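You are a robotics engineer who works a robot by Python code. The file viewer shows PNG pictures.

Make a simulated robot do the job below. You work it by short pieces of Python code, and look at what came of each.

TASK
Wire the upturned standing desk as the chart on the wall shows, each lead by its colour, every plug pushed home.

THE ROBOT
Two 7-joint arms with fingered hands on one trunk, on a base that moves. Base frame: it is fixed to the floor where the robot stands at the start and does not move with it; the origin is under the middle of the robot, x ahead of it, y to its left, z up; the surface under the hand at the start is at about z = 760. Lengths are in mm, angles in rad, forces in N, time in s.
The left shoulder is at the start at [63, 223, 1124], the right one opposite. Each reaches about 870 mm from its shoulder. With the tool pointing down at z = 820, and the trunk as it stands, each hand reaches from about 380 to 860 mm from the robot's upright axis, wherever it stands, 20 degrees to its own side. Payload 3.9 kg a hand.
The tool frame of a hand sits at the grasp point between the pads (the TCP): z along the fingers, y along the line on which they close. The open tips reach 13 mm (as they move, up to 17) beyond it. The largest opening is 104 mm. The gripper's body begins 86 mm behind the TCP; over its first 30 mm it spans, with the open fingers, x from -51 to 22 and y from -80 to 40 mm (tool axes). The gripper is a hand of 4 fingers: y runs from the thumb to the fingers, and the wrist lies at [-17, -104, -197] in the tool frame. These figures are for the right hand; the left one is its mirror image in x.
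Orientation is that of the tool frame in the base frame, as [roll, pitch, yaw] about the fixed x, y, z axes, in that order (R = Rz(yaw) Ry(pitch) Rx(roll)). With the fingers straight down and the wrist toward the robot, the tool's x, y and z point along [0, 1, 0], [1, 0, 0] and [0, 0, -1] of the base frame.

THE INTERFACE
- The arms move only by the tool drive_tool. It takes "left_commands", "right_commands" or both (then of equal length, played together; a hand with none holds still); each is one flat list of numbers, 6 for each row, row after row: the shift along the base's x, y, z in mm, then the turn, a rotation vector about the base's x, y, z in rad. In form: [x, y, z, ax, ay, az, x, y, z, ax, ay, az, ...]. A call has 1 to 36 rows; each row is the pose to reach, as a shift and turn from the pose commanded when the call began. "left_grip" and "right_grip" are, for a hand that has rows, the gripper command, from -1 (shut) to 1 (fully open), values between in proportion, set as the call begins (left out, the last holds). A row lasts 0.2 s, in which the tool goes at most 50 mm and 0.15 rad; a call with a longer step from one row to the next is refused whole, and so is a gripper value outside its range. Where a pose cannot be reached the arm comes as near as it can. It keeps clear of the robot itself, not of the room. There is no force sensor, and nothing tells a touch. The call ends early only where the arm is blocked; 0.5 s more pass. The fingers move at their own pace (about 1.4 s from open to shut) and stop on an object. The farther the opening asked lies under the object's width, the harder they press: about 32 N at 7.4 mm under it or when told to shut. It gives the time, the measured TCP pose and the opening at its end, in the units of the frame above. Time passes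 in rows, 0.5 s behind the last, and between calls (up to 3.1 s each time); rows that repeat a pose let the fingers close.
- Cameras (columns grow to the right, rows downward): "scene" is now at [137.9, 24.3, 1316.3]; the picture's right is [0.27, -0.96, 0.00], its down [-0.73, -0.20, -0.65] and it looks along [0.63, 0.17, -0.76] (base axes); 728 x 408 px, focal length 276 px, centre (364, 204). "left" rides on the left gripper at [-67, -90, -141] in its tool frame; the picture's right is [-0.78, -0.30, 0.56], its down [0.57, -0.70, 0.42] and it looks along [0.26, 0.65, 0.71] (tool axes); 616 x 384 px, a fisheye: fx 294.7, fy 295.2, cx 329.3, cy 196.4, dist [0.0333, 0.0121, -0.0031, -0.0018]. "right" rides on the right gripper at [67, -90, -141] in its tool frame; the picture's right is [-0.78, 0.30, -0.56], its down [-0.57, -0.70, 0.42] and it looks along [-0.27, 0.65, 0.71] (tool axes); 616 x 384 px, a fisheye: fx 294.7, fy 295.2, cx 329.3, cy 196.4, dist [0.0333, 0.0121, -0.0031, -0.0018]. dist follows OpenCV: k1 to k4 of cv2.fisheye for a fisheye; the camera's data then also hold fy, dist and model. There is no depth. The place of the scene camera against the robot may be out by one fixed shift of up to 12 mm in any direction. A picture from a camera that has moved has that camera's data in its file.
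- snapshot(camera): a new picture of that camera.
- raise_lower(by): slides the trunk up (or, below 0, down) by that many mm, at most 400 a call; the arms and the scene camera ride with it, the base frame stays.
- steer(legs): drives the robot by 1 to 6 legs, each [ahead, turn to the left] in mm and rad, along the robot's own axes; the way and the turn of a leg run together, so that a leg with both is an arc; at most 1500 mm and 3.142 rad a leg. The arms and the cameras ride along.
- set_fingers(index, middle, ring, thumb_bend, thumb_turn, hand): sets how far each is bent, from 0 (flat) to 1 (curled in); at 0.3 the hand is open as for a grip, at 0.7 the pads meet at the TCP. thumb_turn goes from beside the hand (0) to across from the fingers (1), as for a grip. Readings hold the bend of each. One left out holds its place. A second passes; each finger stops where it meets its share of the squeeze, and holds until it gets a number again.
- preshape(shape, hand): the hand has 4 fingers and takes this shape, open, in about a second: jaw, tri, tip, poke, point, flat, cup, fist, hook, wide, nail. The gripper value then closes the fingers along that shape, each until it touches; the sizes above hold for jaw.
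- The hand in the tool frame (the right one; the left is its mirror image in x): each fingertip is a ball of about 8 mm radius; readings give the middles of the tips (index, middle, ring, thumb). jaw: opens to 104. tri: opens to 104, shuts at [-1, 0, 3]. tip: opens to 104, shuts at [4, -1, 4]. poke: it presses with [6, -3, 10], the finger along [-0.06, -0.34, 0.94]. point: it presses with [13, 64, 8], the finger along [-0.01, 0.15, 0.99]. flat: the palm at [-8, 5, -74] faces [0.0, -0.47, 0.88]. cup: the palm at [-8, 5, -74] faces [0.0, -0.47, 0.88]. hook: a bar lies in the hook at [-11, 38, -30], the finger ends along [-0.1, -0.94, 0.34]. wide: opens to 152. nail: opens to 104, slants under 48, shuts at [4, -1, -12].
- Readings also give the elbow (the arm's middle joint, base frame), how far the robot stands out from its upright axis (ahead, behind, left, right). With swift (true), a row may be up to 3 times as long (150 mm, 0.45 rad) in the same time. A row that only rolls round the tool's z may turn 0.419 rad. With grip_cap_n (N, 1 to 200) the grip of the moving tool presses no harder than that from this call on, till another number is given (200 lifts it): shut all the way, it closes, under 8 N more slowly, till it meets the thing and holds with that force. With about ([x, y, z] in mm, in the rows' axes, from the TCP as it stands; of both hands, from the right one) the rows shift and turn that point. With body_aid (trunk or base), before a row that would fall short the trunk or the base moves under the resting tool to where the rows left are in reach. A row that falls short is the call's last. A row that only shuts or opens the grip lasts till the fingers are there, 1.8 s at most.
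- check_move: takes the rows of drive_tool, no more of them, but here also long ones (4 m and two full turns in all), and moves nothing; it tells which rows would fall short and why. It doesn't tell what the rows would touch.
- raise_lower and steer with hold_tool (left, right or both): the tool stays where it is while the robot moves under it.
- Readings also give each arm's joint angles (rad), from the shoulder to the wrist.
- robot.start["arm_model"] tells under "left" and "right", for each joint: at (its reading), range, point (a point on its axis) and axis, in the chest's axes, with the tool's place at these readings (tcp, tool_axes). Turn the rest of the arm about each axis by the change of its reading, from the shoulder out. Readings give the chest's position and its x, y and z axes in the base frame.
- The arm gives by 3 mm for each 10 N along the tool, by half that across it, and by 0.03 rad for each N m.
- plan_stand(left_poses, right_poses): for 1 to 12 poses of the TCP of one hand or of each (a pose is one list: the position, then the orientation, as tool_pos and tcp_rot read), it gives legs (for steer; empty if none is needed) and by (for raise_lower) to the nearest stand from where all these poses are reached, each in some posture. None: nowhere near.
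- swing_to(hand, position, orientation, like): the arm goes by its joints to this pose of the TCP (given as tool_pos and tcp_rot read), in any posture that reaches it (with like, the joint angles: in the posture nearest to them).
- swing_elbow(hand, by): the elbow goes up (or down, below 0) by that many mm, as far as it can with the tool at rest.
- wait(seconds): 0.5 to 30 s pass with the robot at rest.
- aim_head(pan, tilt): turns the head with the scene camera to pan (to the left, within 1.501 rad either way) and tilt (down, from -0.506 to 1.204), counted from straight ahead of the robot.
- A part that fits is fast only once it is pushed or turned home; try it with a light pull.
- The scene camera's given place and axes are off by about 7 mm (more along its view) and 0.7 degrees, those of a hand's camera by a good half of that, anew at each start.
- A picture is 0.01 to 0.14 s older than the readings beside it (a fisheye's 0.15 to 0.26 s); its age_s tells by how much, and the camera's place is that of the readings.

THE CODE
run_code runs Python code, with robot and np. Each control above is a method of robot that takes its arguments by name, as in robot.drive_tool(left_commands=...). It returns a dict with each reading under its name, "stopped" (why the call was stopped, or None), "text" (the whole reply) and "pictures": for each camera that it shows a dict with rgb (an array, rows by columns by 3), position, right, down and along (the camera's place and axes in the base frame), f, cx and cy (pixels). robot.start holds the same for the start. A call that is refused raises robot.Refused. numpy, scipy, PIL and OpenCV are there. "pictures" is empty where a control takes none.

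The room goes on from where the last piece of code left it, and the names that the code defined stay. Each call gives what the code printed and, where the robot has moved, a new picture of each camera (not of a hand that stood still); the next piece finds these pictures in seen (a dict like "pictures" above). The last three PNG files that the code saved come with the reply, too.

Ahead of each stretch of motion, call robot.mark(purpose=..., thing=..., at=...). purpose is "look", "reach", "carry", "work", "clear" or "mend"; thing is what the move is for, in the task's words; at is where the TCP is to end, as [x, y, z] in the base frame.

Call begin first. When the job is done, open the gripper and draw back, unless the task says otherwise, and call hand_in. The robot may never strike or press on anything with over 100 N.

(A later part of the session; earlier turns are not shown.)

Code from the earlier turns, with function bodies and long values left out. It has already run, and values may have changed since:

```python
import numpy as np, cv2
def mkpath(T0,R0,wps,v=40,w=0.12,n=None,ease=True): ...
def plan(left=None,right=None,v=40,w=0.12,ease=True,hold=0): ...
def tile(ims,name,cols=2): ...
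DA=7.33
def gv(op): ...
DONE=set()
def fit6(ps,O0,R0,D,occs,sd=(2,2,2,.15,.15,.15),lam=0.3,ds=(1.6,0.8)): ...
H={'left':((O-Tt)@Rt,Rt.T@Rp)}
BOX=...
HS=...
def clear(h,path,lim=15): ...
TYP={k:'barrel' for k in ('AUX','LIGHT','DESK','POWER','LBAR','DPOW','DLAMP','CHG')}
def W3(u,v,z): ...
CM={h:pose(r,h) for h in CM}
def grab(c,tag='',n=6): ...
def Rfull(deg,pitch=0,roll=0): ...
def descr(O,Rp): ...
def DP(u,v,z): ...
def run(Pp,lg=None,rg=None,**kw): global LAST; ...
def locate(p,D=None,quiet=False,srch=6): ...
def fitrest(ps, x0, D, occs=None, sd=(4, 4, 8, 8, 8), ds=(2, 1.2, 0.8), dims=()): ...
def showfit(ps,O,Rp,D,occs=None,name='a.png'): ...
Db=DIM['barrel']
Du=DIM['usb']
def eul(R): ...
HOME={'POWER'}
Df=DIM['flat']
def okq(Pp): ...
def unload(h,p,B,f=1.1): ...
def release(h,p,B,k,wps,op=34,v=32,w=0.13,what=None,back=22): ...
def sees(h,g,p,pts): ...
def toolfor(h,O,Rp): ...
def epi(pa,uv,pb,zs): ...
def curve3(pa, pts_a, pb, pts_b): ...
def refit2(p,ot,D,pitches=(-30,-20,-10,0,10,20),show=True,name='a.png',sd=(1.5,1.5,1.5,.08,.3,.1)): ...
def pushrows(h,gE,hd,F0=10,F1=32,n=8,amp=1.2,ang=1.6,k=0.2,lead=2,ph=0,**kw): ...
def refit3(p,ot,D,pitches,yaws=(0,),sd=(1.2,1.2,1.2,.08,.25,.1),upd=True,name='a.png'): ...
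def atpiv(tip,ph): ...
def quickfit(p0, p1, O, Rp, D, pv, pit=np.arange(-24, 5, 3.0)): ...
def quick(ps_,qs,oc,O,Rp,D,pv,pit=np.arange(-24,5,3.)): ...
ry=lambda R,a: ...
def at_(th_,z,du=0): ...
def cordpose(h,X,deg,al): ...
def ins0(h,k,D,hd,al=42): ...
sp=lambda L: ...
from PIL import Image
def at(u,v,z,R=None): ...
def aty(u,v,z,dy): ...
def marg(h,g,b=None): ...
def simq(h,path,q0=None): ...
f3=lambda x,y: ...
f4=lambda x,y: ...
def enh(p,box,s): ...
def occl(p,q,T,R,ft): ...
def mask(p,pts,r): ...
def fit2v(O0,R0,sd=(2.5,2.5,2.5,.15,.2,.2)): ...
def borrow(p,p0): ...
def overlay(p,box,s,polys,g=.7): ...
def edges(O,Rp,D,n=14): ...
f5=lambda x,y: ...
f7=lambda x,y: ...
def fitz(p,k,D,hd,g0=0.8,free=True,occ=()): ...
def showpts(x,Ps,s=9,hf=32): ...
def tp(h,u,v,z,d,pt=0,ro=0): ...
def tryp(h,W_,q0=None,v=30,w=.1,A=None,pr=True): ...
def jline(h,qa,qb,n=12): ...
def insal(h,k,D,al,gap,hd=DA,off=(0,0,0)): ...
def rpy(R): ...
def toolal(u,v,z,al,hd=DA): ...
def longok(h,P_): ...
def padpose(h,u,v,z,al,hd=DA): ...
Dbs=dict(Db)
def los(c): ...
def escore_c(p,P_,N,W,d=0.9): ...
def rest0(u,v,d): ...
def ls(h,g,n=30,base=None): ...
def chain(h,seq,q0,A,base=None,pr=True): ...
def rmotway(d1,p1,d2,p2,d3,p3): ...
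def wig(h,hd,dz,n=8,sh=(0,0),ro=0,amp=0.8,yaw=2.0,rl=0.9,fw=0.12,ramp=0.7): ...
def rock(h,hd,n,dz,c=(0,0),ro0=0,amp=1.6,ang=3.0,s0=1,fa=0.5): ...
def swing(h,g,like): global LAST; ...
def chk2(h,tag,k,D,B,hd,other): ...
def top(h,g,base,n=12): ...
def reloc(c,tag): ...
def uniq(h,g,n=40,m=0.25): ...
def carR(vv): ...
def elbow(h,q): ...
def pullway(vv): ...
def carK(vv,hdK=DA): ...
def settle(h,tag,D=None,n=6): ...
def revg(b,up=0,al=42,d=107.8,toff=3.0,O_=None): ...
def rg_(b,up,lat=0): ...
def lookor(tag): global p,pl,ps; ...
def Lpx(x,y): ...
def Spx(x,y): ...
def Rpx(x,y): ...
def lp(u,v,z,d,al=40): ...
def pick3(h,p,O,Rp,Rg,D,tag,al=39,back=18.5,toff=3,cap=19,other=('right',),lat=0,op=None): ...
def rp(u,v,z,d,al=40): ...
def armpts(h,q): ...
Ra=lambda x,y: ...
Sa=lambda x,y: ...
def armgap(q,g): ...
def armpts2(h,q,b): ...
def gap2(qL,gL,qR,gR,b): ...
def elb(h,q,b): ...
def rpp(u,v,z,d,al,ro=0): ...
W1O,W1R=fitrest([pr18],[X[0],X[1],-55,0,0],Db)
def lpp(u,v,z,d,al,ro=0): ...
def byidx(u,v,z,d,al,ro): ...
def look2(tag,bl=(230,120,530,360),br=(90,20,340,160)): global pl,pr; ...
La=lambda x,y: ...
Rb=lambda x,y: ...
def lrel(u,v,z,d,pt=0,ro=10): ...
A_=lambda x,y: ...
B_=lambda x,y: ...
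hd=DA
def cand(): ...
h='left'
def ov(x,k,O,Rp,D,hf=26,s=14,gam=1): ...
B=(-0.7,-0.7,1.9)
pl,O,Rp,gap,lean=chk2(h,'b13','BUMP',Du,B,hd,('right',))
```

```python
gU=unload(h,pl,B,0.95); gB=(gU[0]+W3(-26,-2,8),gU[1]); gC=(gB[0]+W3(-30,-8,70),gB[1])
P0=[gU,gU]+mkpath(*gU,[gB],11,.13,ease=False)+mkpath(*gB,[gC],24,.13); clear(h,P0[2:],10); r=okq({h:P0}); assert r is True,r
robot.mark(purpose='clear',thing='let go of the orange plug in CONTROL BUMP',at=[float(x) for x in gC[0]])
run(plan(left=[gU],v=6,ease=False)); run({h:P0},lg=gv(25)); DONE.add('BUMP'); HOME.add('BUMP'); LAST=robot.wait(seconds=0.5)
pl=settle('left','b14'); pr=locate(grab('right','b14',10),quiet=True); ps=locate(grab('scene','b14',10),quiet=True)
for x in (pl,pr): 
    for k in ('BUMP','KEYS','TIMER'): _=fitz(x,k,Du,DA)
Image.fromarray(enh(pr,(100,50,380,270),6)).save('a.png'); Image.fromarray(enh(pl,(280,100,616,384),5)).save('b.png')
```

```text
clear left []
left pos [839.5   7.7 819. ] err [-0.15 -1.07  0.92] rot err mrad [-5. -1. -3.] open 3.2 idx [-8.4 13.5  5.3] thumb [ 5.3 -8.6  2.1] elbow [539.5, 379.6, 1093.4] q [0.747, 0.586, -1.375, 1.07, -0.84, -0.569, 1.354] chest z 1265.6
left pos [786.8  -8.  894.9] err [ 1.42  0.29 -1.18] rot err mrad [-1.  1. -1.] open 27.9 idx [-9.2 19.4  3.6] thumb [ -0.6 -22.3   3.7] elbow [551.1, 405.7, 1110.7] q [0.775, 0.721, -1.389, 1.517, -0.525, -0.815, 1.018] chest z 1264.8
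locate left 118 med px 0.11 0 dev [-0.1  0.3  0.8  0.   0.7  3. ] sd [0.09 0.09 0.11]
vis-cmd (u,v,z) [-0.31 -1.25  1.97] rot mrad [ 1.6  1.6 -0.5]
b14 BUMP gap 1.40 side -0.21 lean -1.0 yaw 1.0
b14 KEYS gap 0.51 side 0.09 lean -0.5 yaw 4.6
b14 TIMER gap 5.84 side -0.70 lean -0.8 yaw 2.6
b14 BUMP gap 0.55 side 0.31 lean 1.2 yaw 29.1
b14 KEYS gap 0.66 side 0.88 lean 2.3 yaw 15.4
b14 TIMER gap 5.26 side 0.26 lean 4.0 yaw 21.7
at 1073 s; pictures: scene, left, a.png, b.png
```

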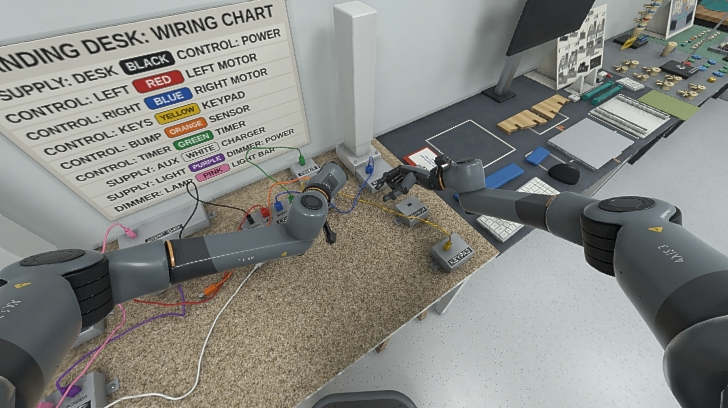

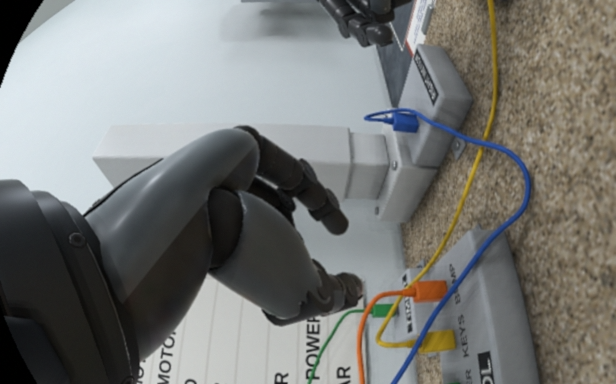

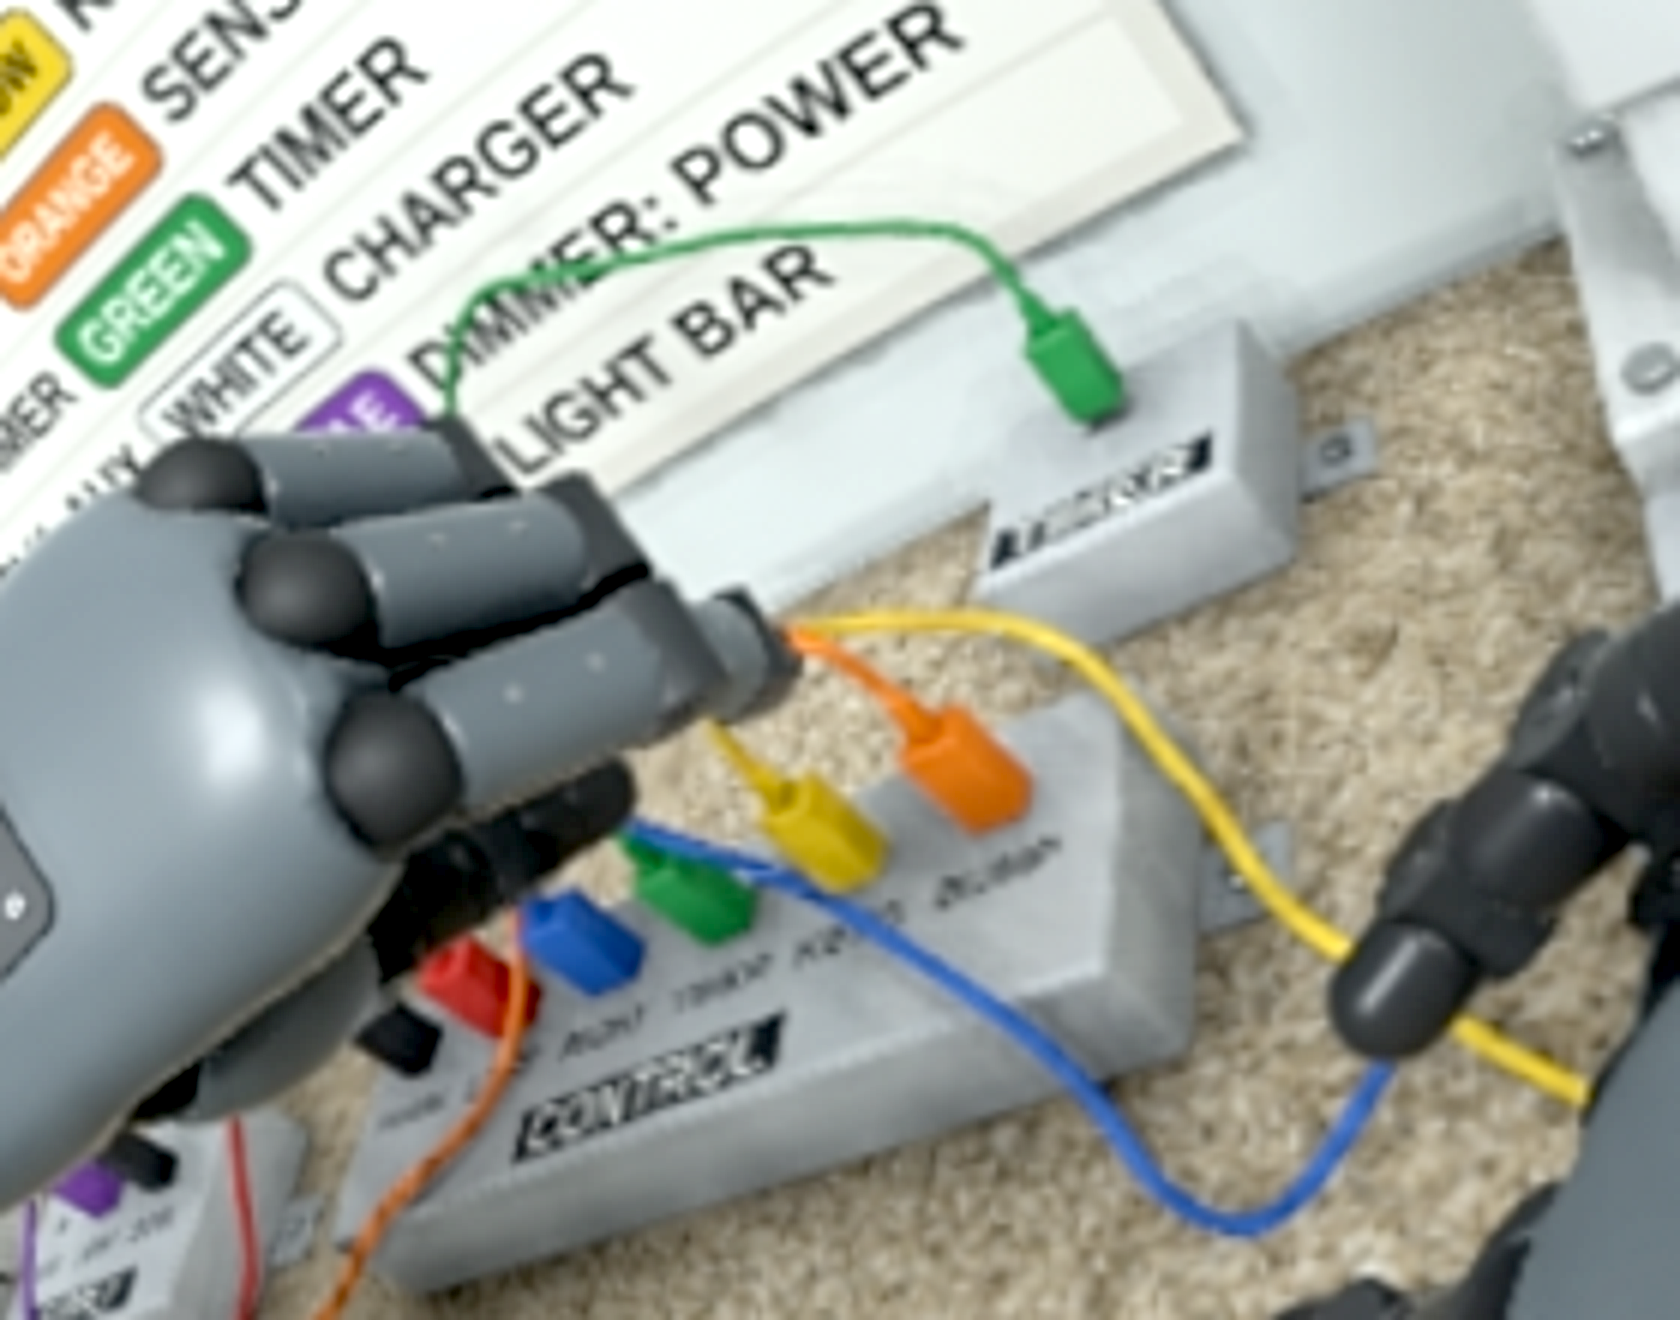

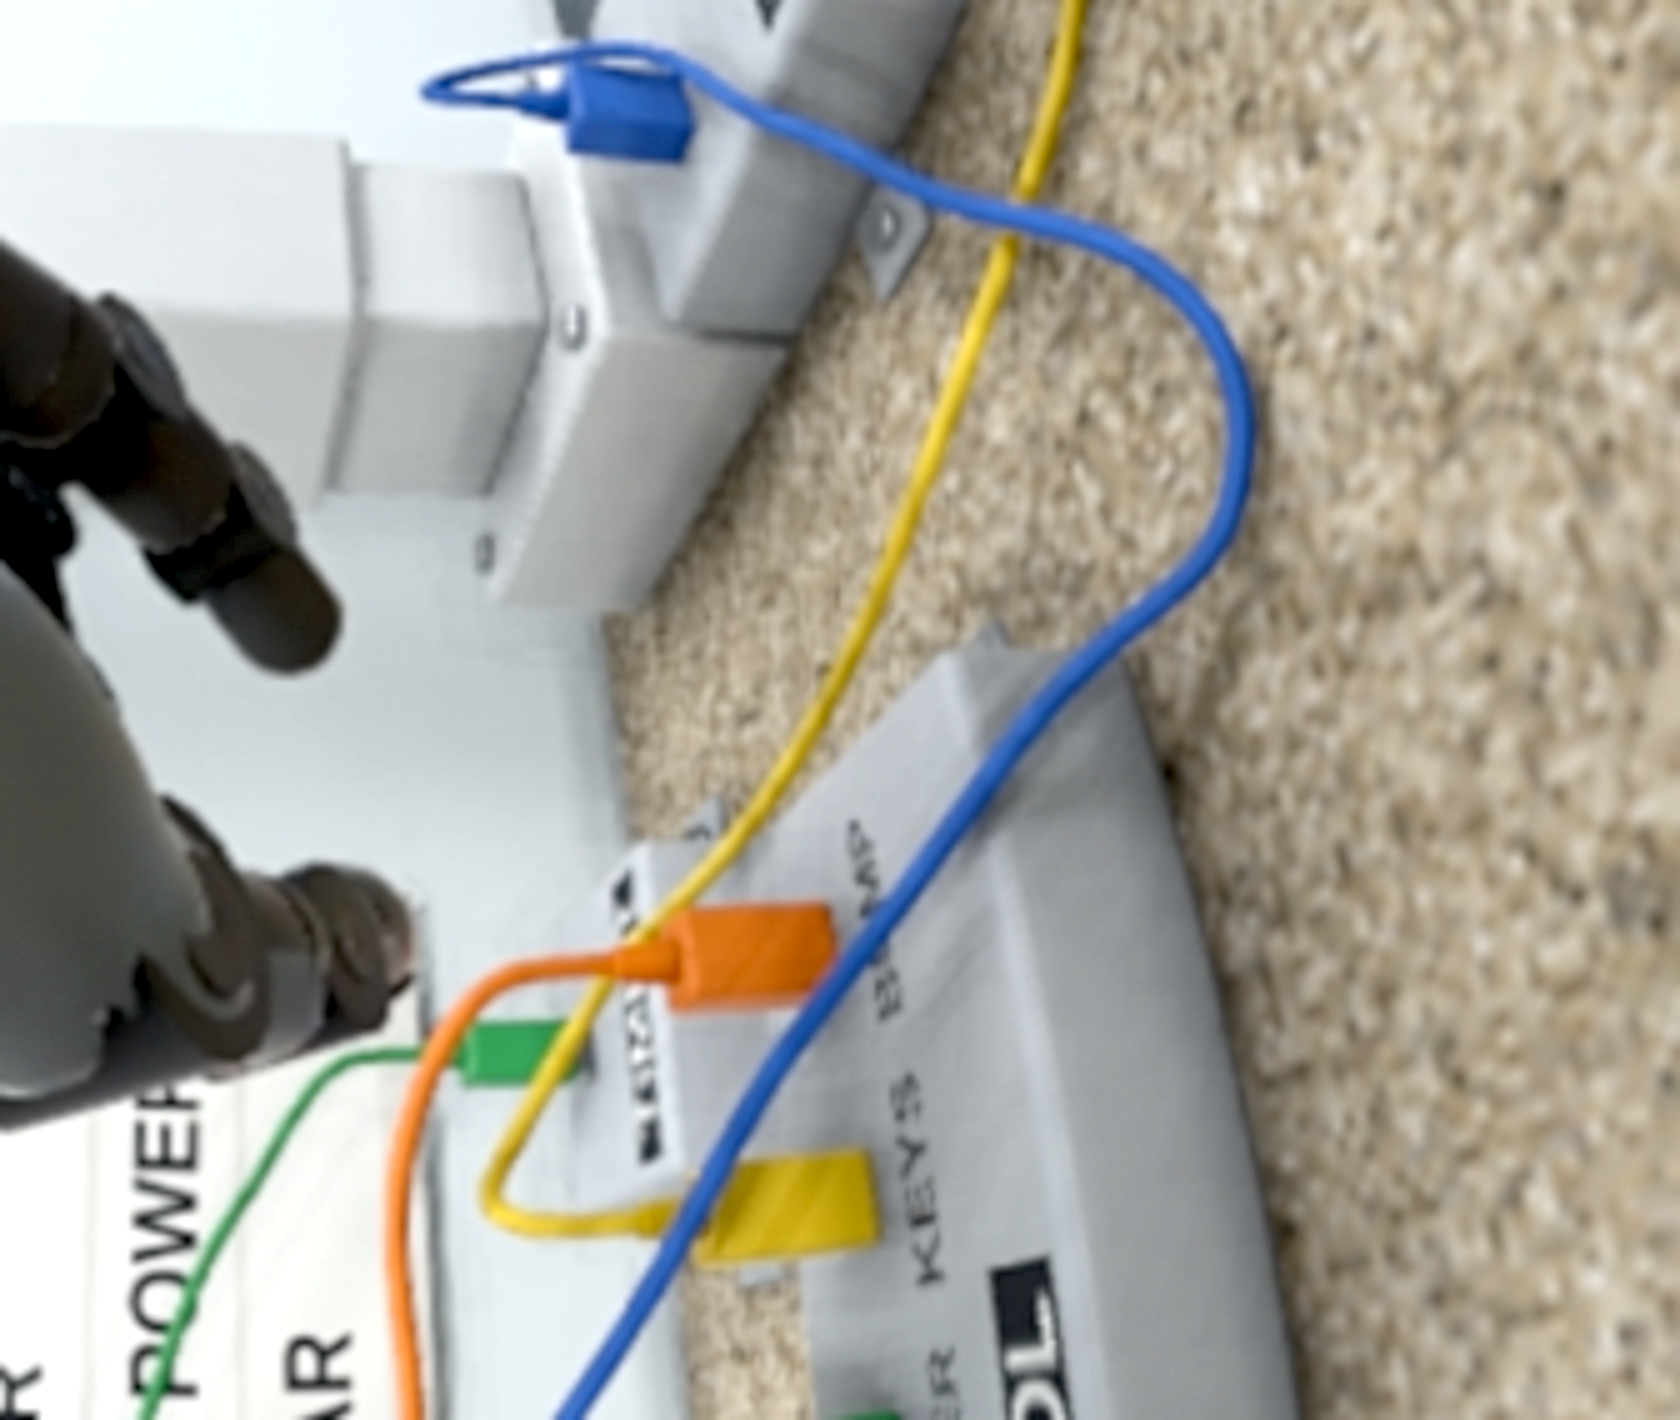

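```python
import inspect
print(HS); print(BOX); print(Du,Db,Dbs,Df); print(TYP); print(CM); print(H)
s0=grab('scene','r0',6); l0=grab('left','r0',6); r0=grab('right','r0',6)
Image.fromarray(cv2.resize(s0['rgb'],None,fx=2.5,fy=2.5,interpolation=cv2.INTER_CUBIC)).save('a.png')
Image.fromarray(cv2.resize(l0['rgb'],None,fx=2.5,fy=2.5,interpolation=cv2.INTER_CUBIC)).save('b.png')
Image.fromarray(cv2.resize(r0['rgb'],None,fx=2.5,fy=2.5,interpolation=cv2.INTER_CUBIC)).save('c.png')
```

```text
{'cam': ([-70, -100, -152], 24), 'camarm': ([-35, -88, -155], 14), 'wrist': ([17, -104, -197], 85), 'flange': ([17, -62, -140], 36), 'palm': ([10, -25, -108], 30), 'palm2': ([30, 15, -88], 20), 'palm3': ([-5, 20, -88], 20), 'idxMCP': ([-12, 32, -78], 12), 'idxPIP': ([-11, 36, -35], 10), 'idxDIP': ([-10, 27, -9], 9), 'thMCP': ([-5, -38, -51], 14), 'thIP': ([-7, -28, -18], 10), 'ringPIP': ([34, 22, -40], 10), 'ringDIP': ([32, -7, -42], 9), 'midPIP': ([11, 28, -32], 10)}
{'desk': (395, 1015, -430, 680, 700, 762.2), 'wall': (1015, 1100, -2000, 2000, 0, 2000), 'CONTROL': (783, 863, -131, 136, 762, 798.4), 'SUPPLY': (783, 863, 236, 386, 762, 798.4), 'LBAR': (922, 995, 211, 431, 762, 798.4), 'TIMER': (922, 995, -158, -78, 762, 798.4), 'LMOT': (757, 857, 496, 606, 762, 798.4), 'RMOT': (757, 857, -363, -253, 762, 798.4), 'DIMMER': (586, 661, 502, 601, 762, 798.4), 'SENSOR': (588, 660, -343, -268, 762, 798.4), 'KEYPAD': (418, 490, -350, -258, 762, 798.4), 'CHG': (418, 493, 505, 597, 762, 798.4), 'baseL': (857, 985, 496, 606, 762, 813), 'baseR': (857, 985, -363, -253, 762, 813), 'colL': (878, 965, 518, 586, 762, 1210), 'colR': (878, 965, -343, -275, 762, 1210)}
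{'L': 27.2, 'W': 15, 'T': 12.4, 'l': 11.8, 'w': 11.4, 't': 7.7, 'rho': 1.2} {'L': 27.2, 'W': 15, 'T': 12.3, 'l': 9.7, 'w': 5.5, 't': 0, 'rho': 1.2} {'L': 27.2, 'W': 12.3, 'T': 15, 'l': 9.7, 'w': 5.5, 't': 0, 'rho': 1.2} {'L': 27.2, 'W': 20, 'T': 12.3, 'l': 8.5, 'w': 14.2, 't': 4.5, 'rho': 1.2}
{'AUX': 'barrel', 'LIGHT': 'barrel', 'DESK': 'barrel', 'POWER': 'barrel', 'LBAR': 'barrel', 'DPOW': 'barrel', 'DLAMP': 'barrel', 'CHG': 'barrel', 'LEFT': 'flat', 'RIGHT': 'flat', 'LMOT': 'flat', 'RMOT': 'flat', 'CTIMER': 'usb', 'KEYS': 'usb', 'BUMP': 'usb', 'TIMER': 'usb', 'SENS': 'usb', 'KEYPAD': 'usb'}
{'left': (array([785.38,  -8.29, 896.08]), array([[ 0.56,  0.28,  0.78],
       [ 0.39, -0.92,  0.04],
       [ 0.73,  0.28, -0.63]])), 'right': (array([ 698.11, -142.1 ,  866.15]), array([[ 0.24,  0.97,  0.03],
       [ 0.45, -0.14,  0.88],
       [ 0.86, -0.2 , -0.47]]))}
{'left': (array([-9.2 , -5.61, 18.8 ]), array([[-0.61, -0.5 , -0.62],
       [-0.37,  0.87, -0.33],
       [ 0.71,  0.03, -0.71]])), 'right': (array([16.34, -5.06, 15.55]), array([[ 0.82, -0.34,  0.46],
       [-0.33, -0.94, -0.1 ],
       [ 0.46, -0.07, -0.88]]))}
at 1073 s; pictures: a.png, b.png, c.png
```

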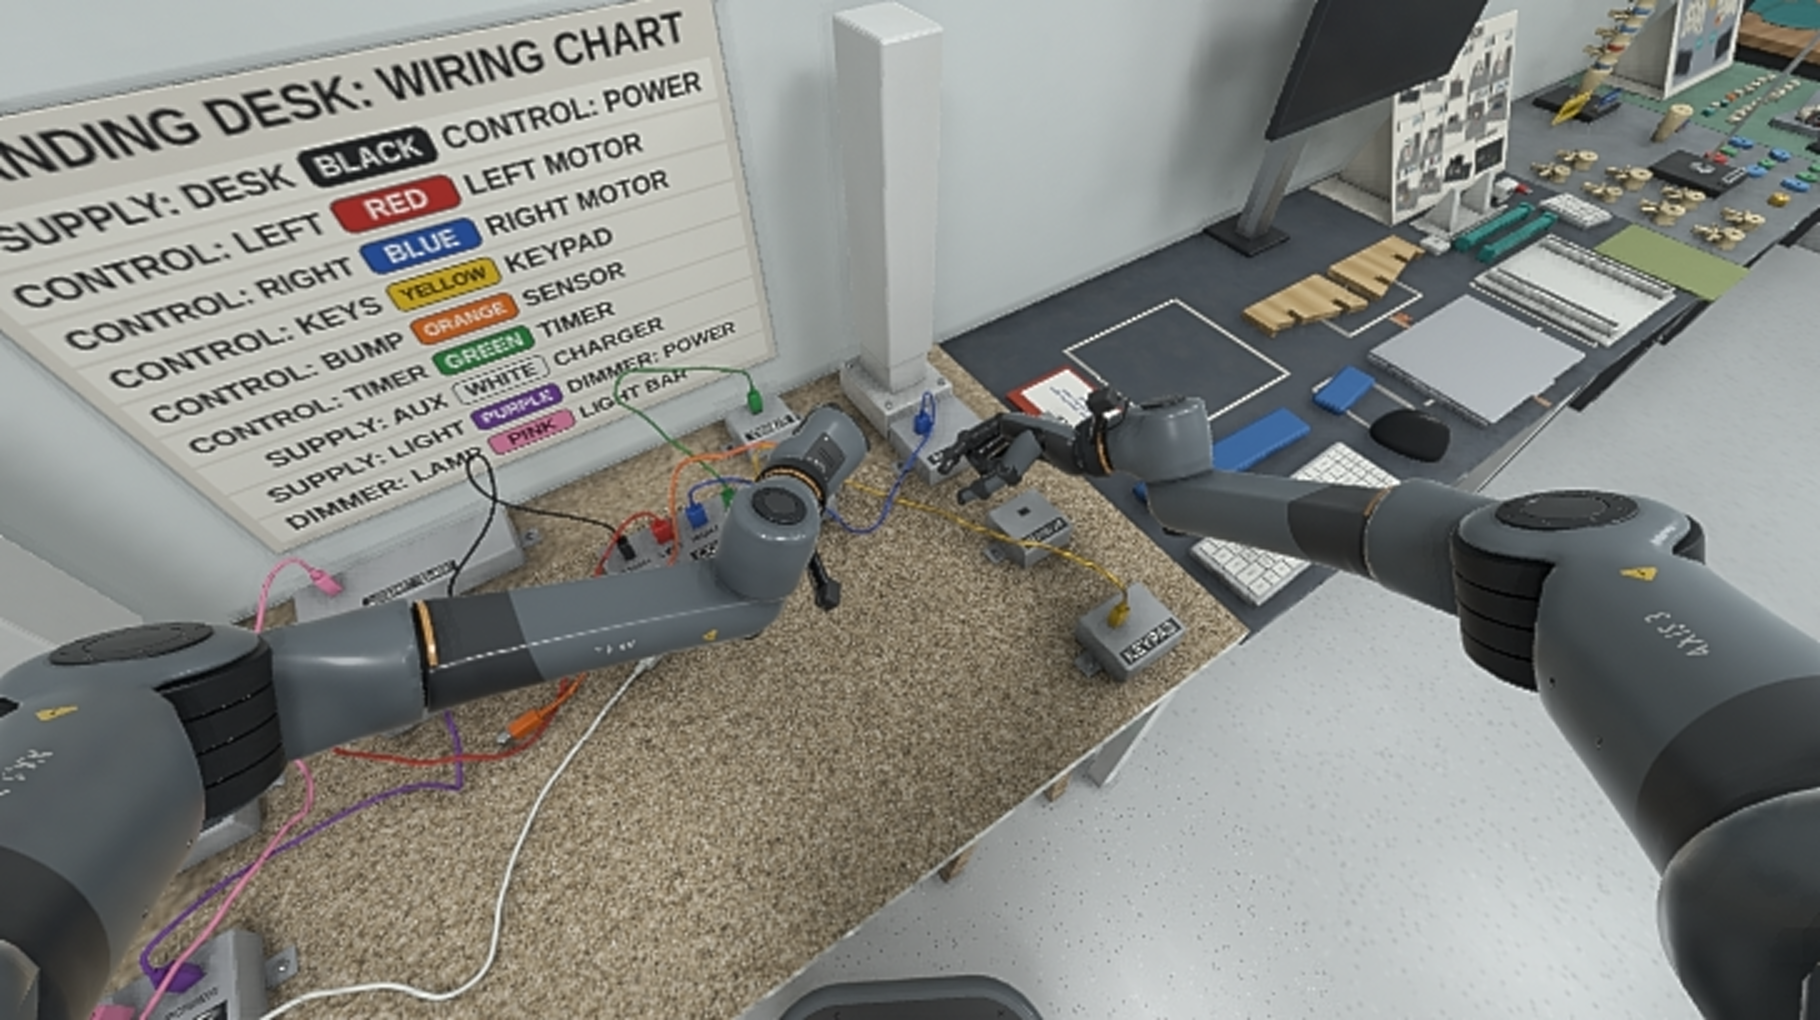

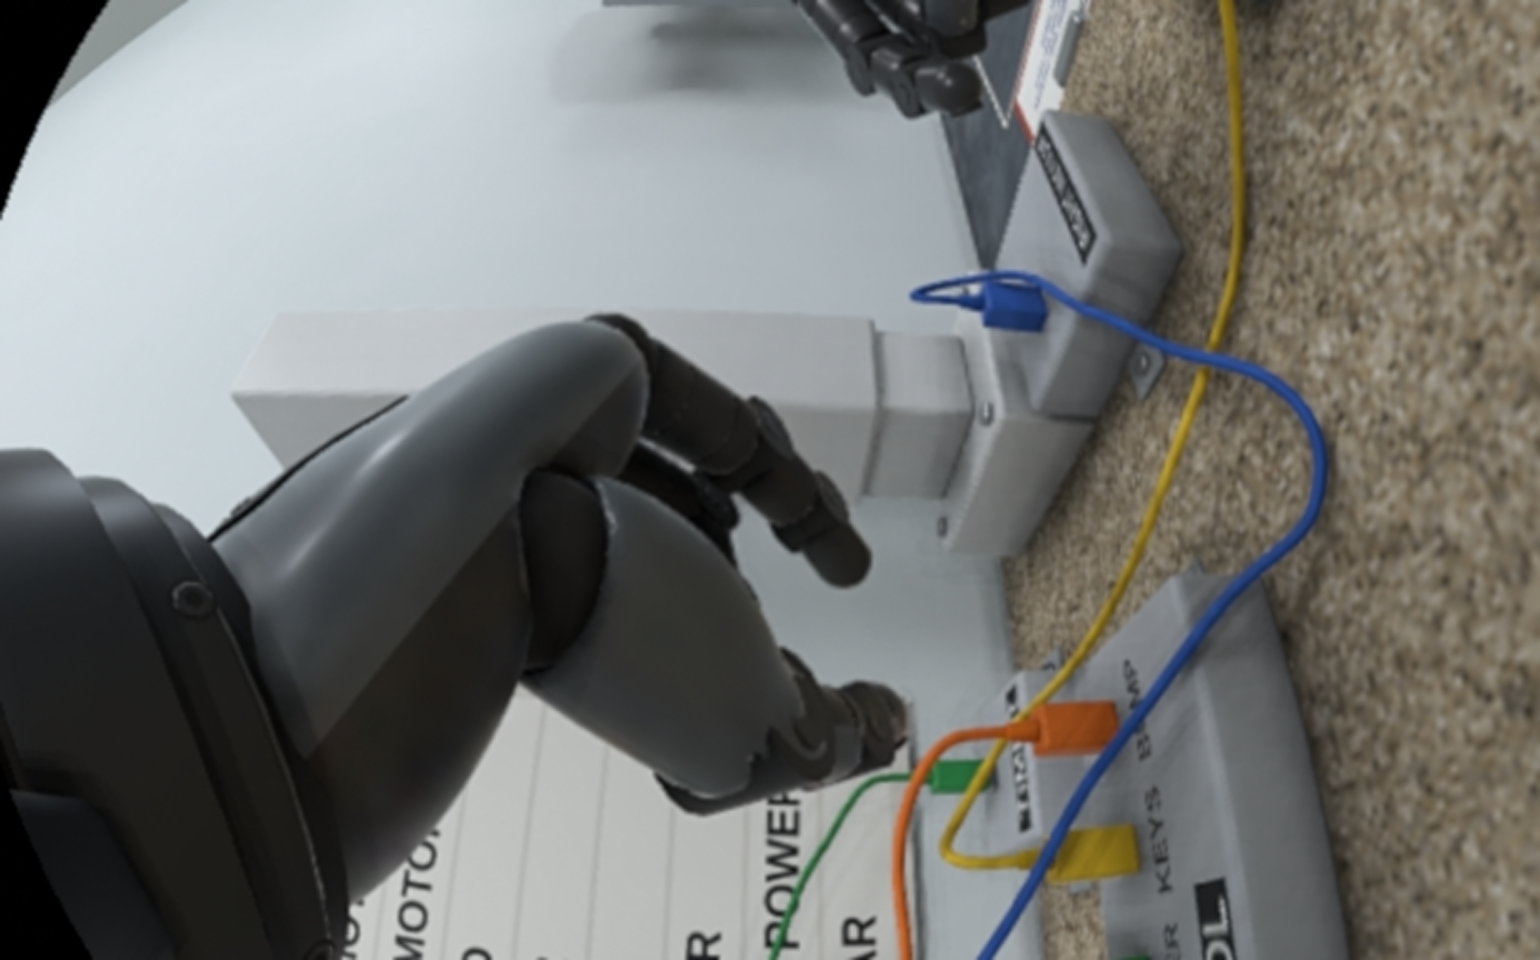

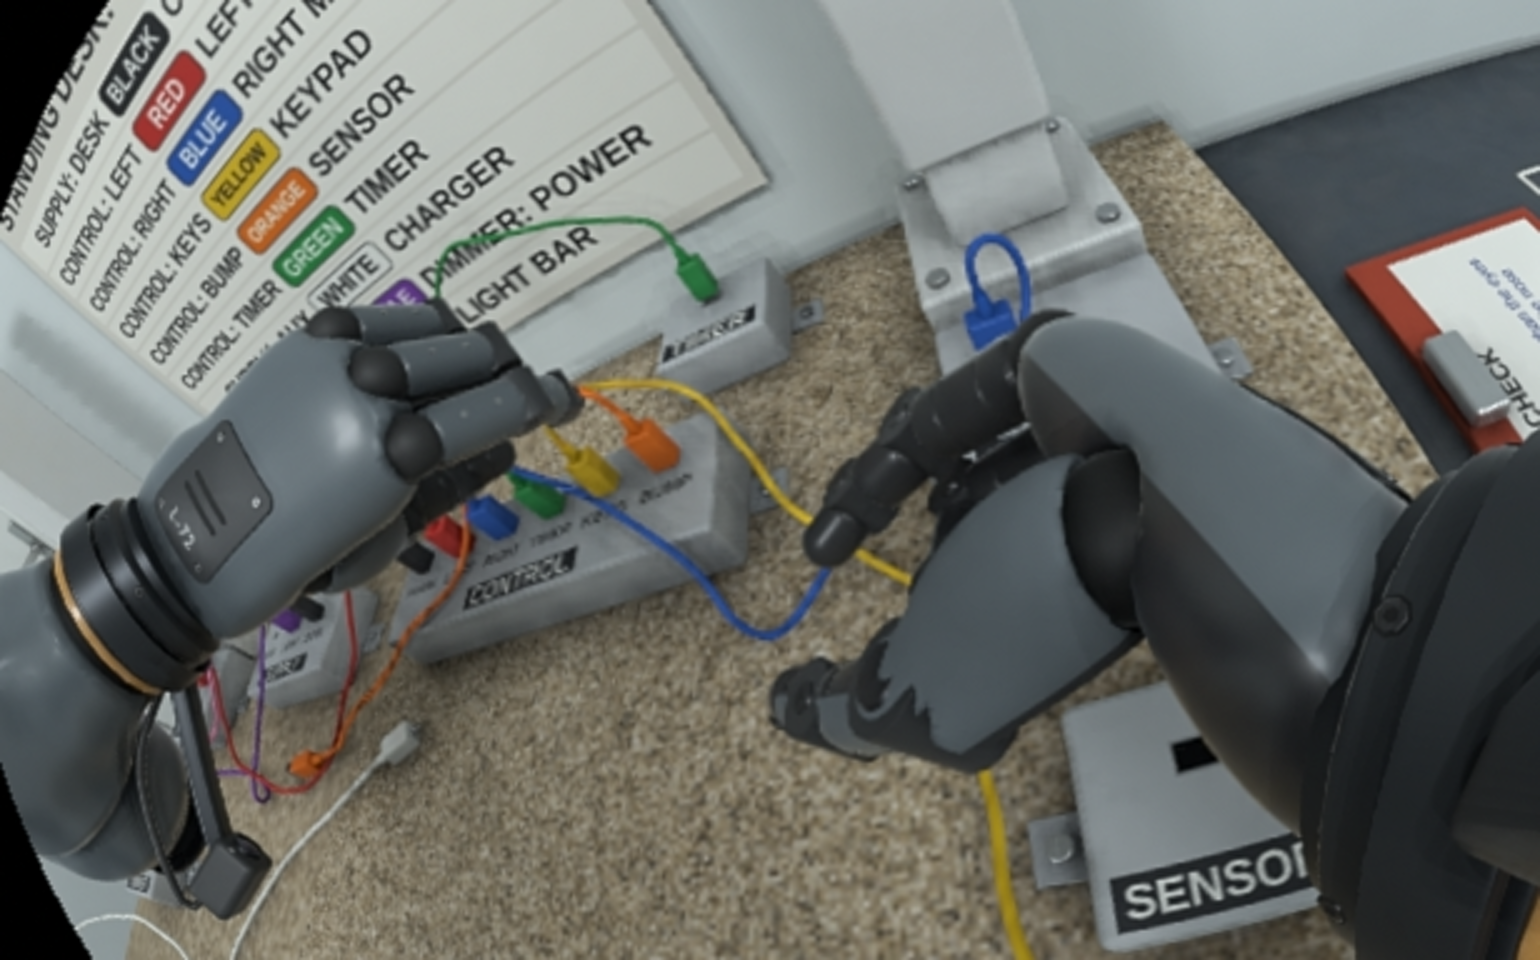

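```python
s0=reloc('scene','r0'); r0=locate(grab('right','r0',8))
tile([enh(s0,(180,255,250,315),12),enh(r0,(90,270,180,335),10)],'a.png',2)
for ro in (0,90):
    c=DP(710,275,0)
    O,R=fitrest([s0,r0],(c[0],c[1],95,0,ro),Du,sd=(10,10,15,10,15),ds=(3,2,1.2,.8))
    showfit([s0,r0],O,R,Du,name='b.png' if ro==0 else 'c.png')
```

```text
locate scene 304 med px 0.06 0 dev [-0.4  2.7  0.5  2.2  1.3  0.9] sd [1.03 0.65 0.46]
locate right 199 med px 0.05 0 dev [-0.4 -0.8  0.8  0.5  0.3  0.5] sd [0.16 0.1  0.21]
O [677.06 359.91 771.94] desk [717.45 270.59 771.94] dir 100.0 pitch(nose down) -4.5 roll -16.4
score 59.1 {}
O [676.68 368.52 771.01] desk [718.16 279.18 771.01] dir 101.4 pitch(nose down) 0.4 roll 69.3
score 62.1 {}
at 1073 s; pictures: a.png, b.png, c.png
```

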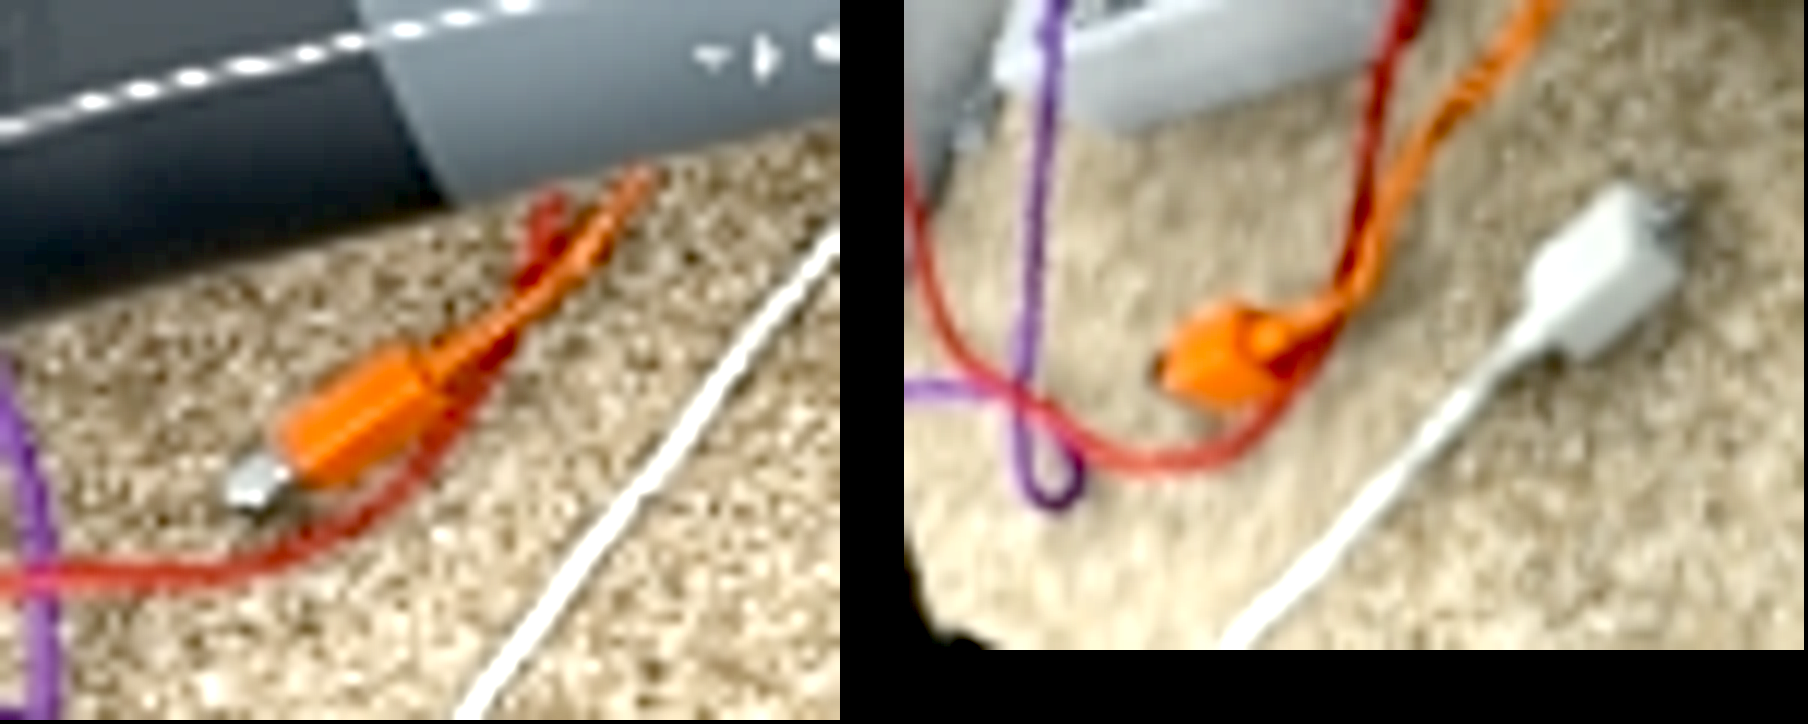

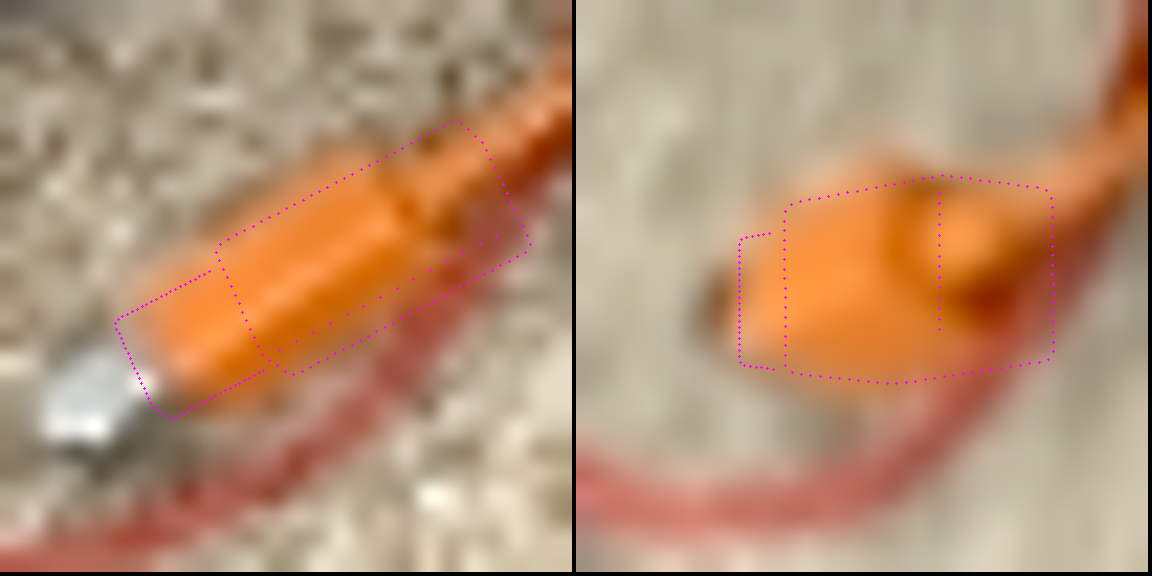

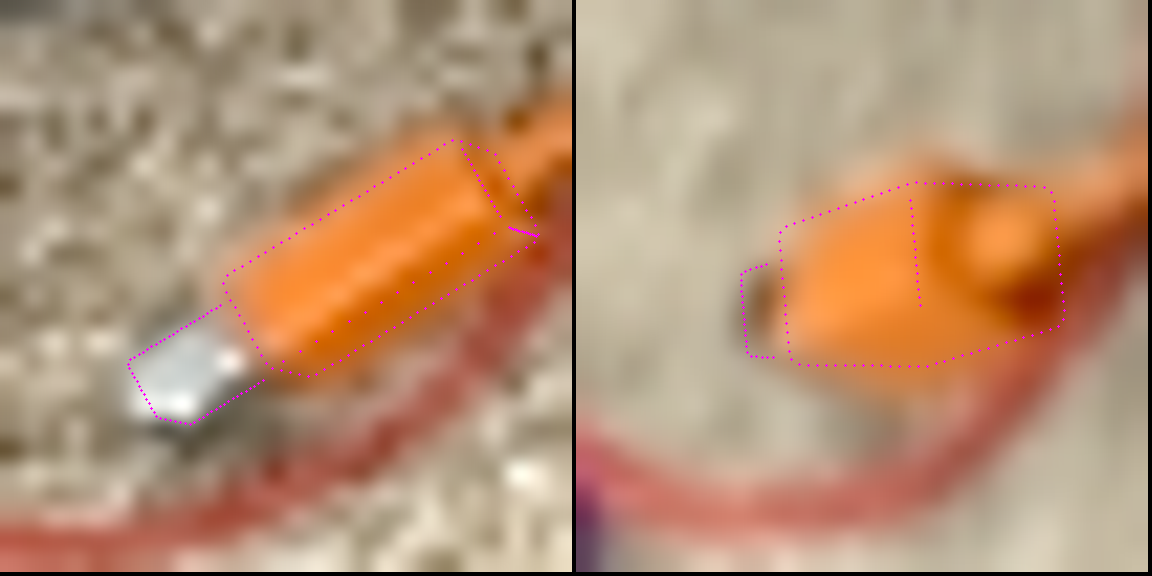

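```python
res=[]
for ro in (-60,-30,0,30,60,90):
  for pt in (5,18):
    O0=DP(718,280,772); R0=Rfull(100,pt,ro)
    O,R,sc=fit6([s0,r0],O0,R0,Du,[None,None],sd=(5,5,5,.3,.3,.3),ds=(2,1.2,.8)); res.append((sc,O,R))
res.sort(key=lambda r:-r[0])
for sc,O,R in res[:6]: print(round(sc,1),end=' '); descr(O,R)
showfit([s0,r0],*res[0][1:],Du,name='a.png'); showfit([s0,r0],*res[3][1:],Du,name='b.png')
```

```text
64.7 O [676.74 368.96 770.53] desk [718.28 279.61 770.53] dir 103.7 pitch(nose down) -0.8 roll 63.9
64.0 O [677.15 369.27 769.44] desk [718.73 279.86 769.44] dir 101.0 pitch(nose down) 2.6 roll 64.1
62.7 O [678.23 369.16 769.61] desk [719.78 279.62 769.61] dir 98.2 pitch(nose down) 2.5 roll 44.9
62.5 O [678.11 369.21 769.66] desk [719.68 279.67 769.66] dir 98.7 pitch(nose down) 2.4 roll 46.8
62.5 O [676.99 369.01 769.43] desk [718.54 279.62 769.43] dir 100.6 pitch(nose down) 3.4 roll -25.8
62.0 O [677.37 368.96 769.4 ] desk [718.91 279.53 769.4 ] dir 98.6 pitch(nose down) 3.5 roll -21.7
at 1073 s; pictures: a.png, b.png
```

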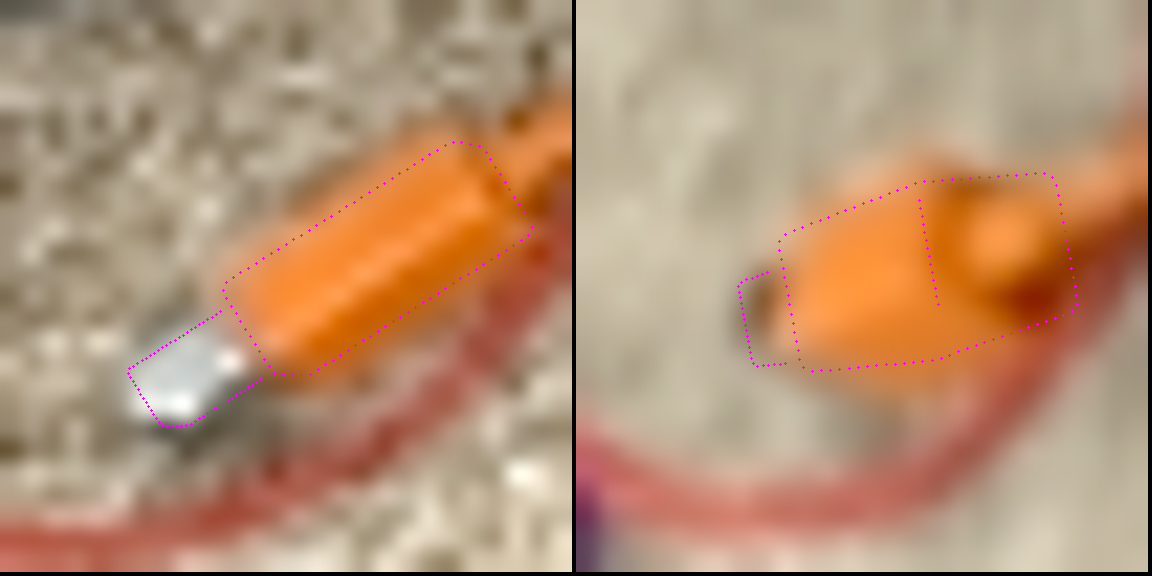

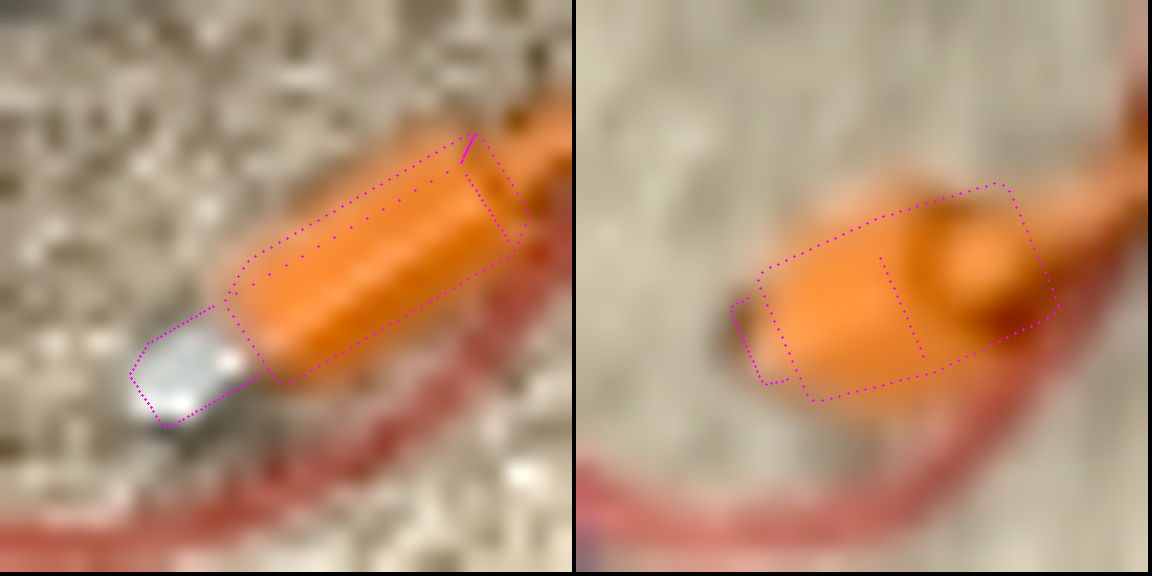

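```python
descr(W1O,W1R)
tile([enh(s0,(200,160,350,310),6),enh(r0,(90,170,250,340),5)],'a.png',2)
O,R=fitrest([r0],(W1O[0],W1O[1],-53,0,0),Db,sd=(6,6,10,10,10),ds=(3,2,1.2,.8)); showfit([r0,s0],O,R,Db,name='b.png')
```

```text
O [689.59 192.9  768.96] desk [708.57 103.35 768.96] dir -52.9 pitch(nose down) 3.1 roll 6.9
O [691.4  202.82 770.45] desk [711.62 112.95 770.45] dir -66.9 pitch(nose down) 1.6 roll -25.0
score 34.4 {}
at 1073 s; pictures: a.png, b.png
```

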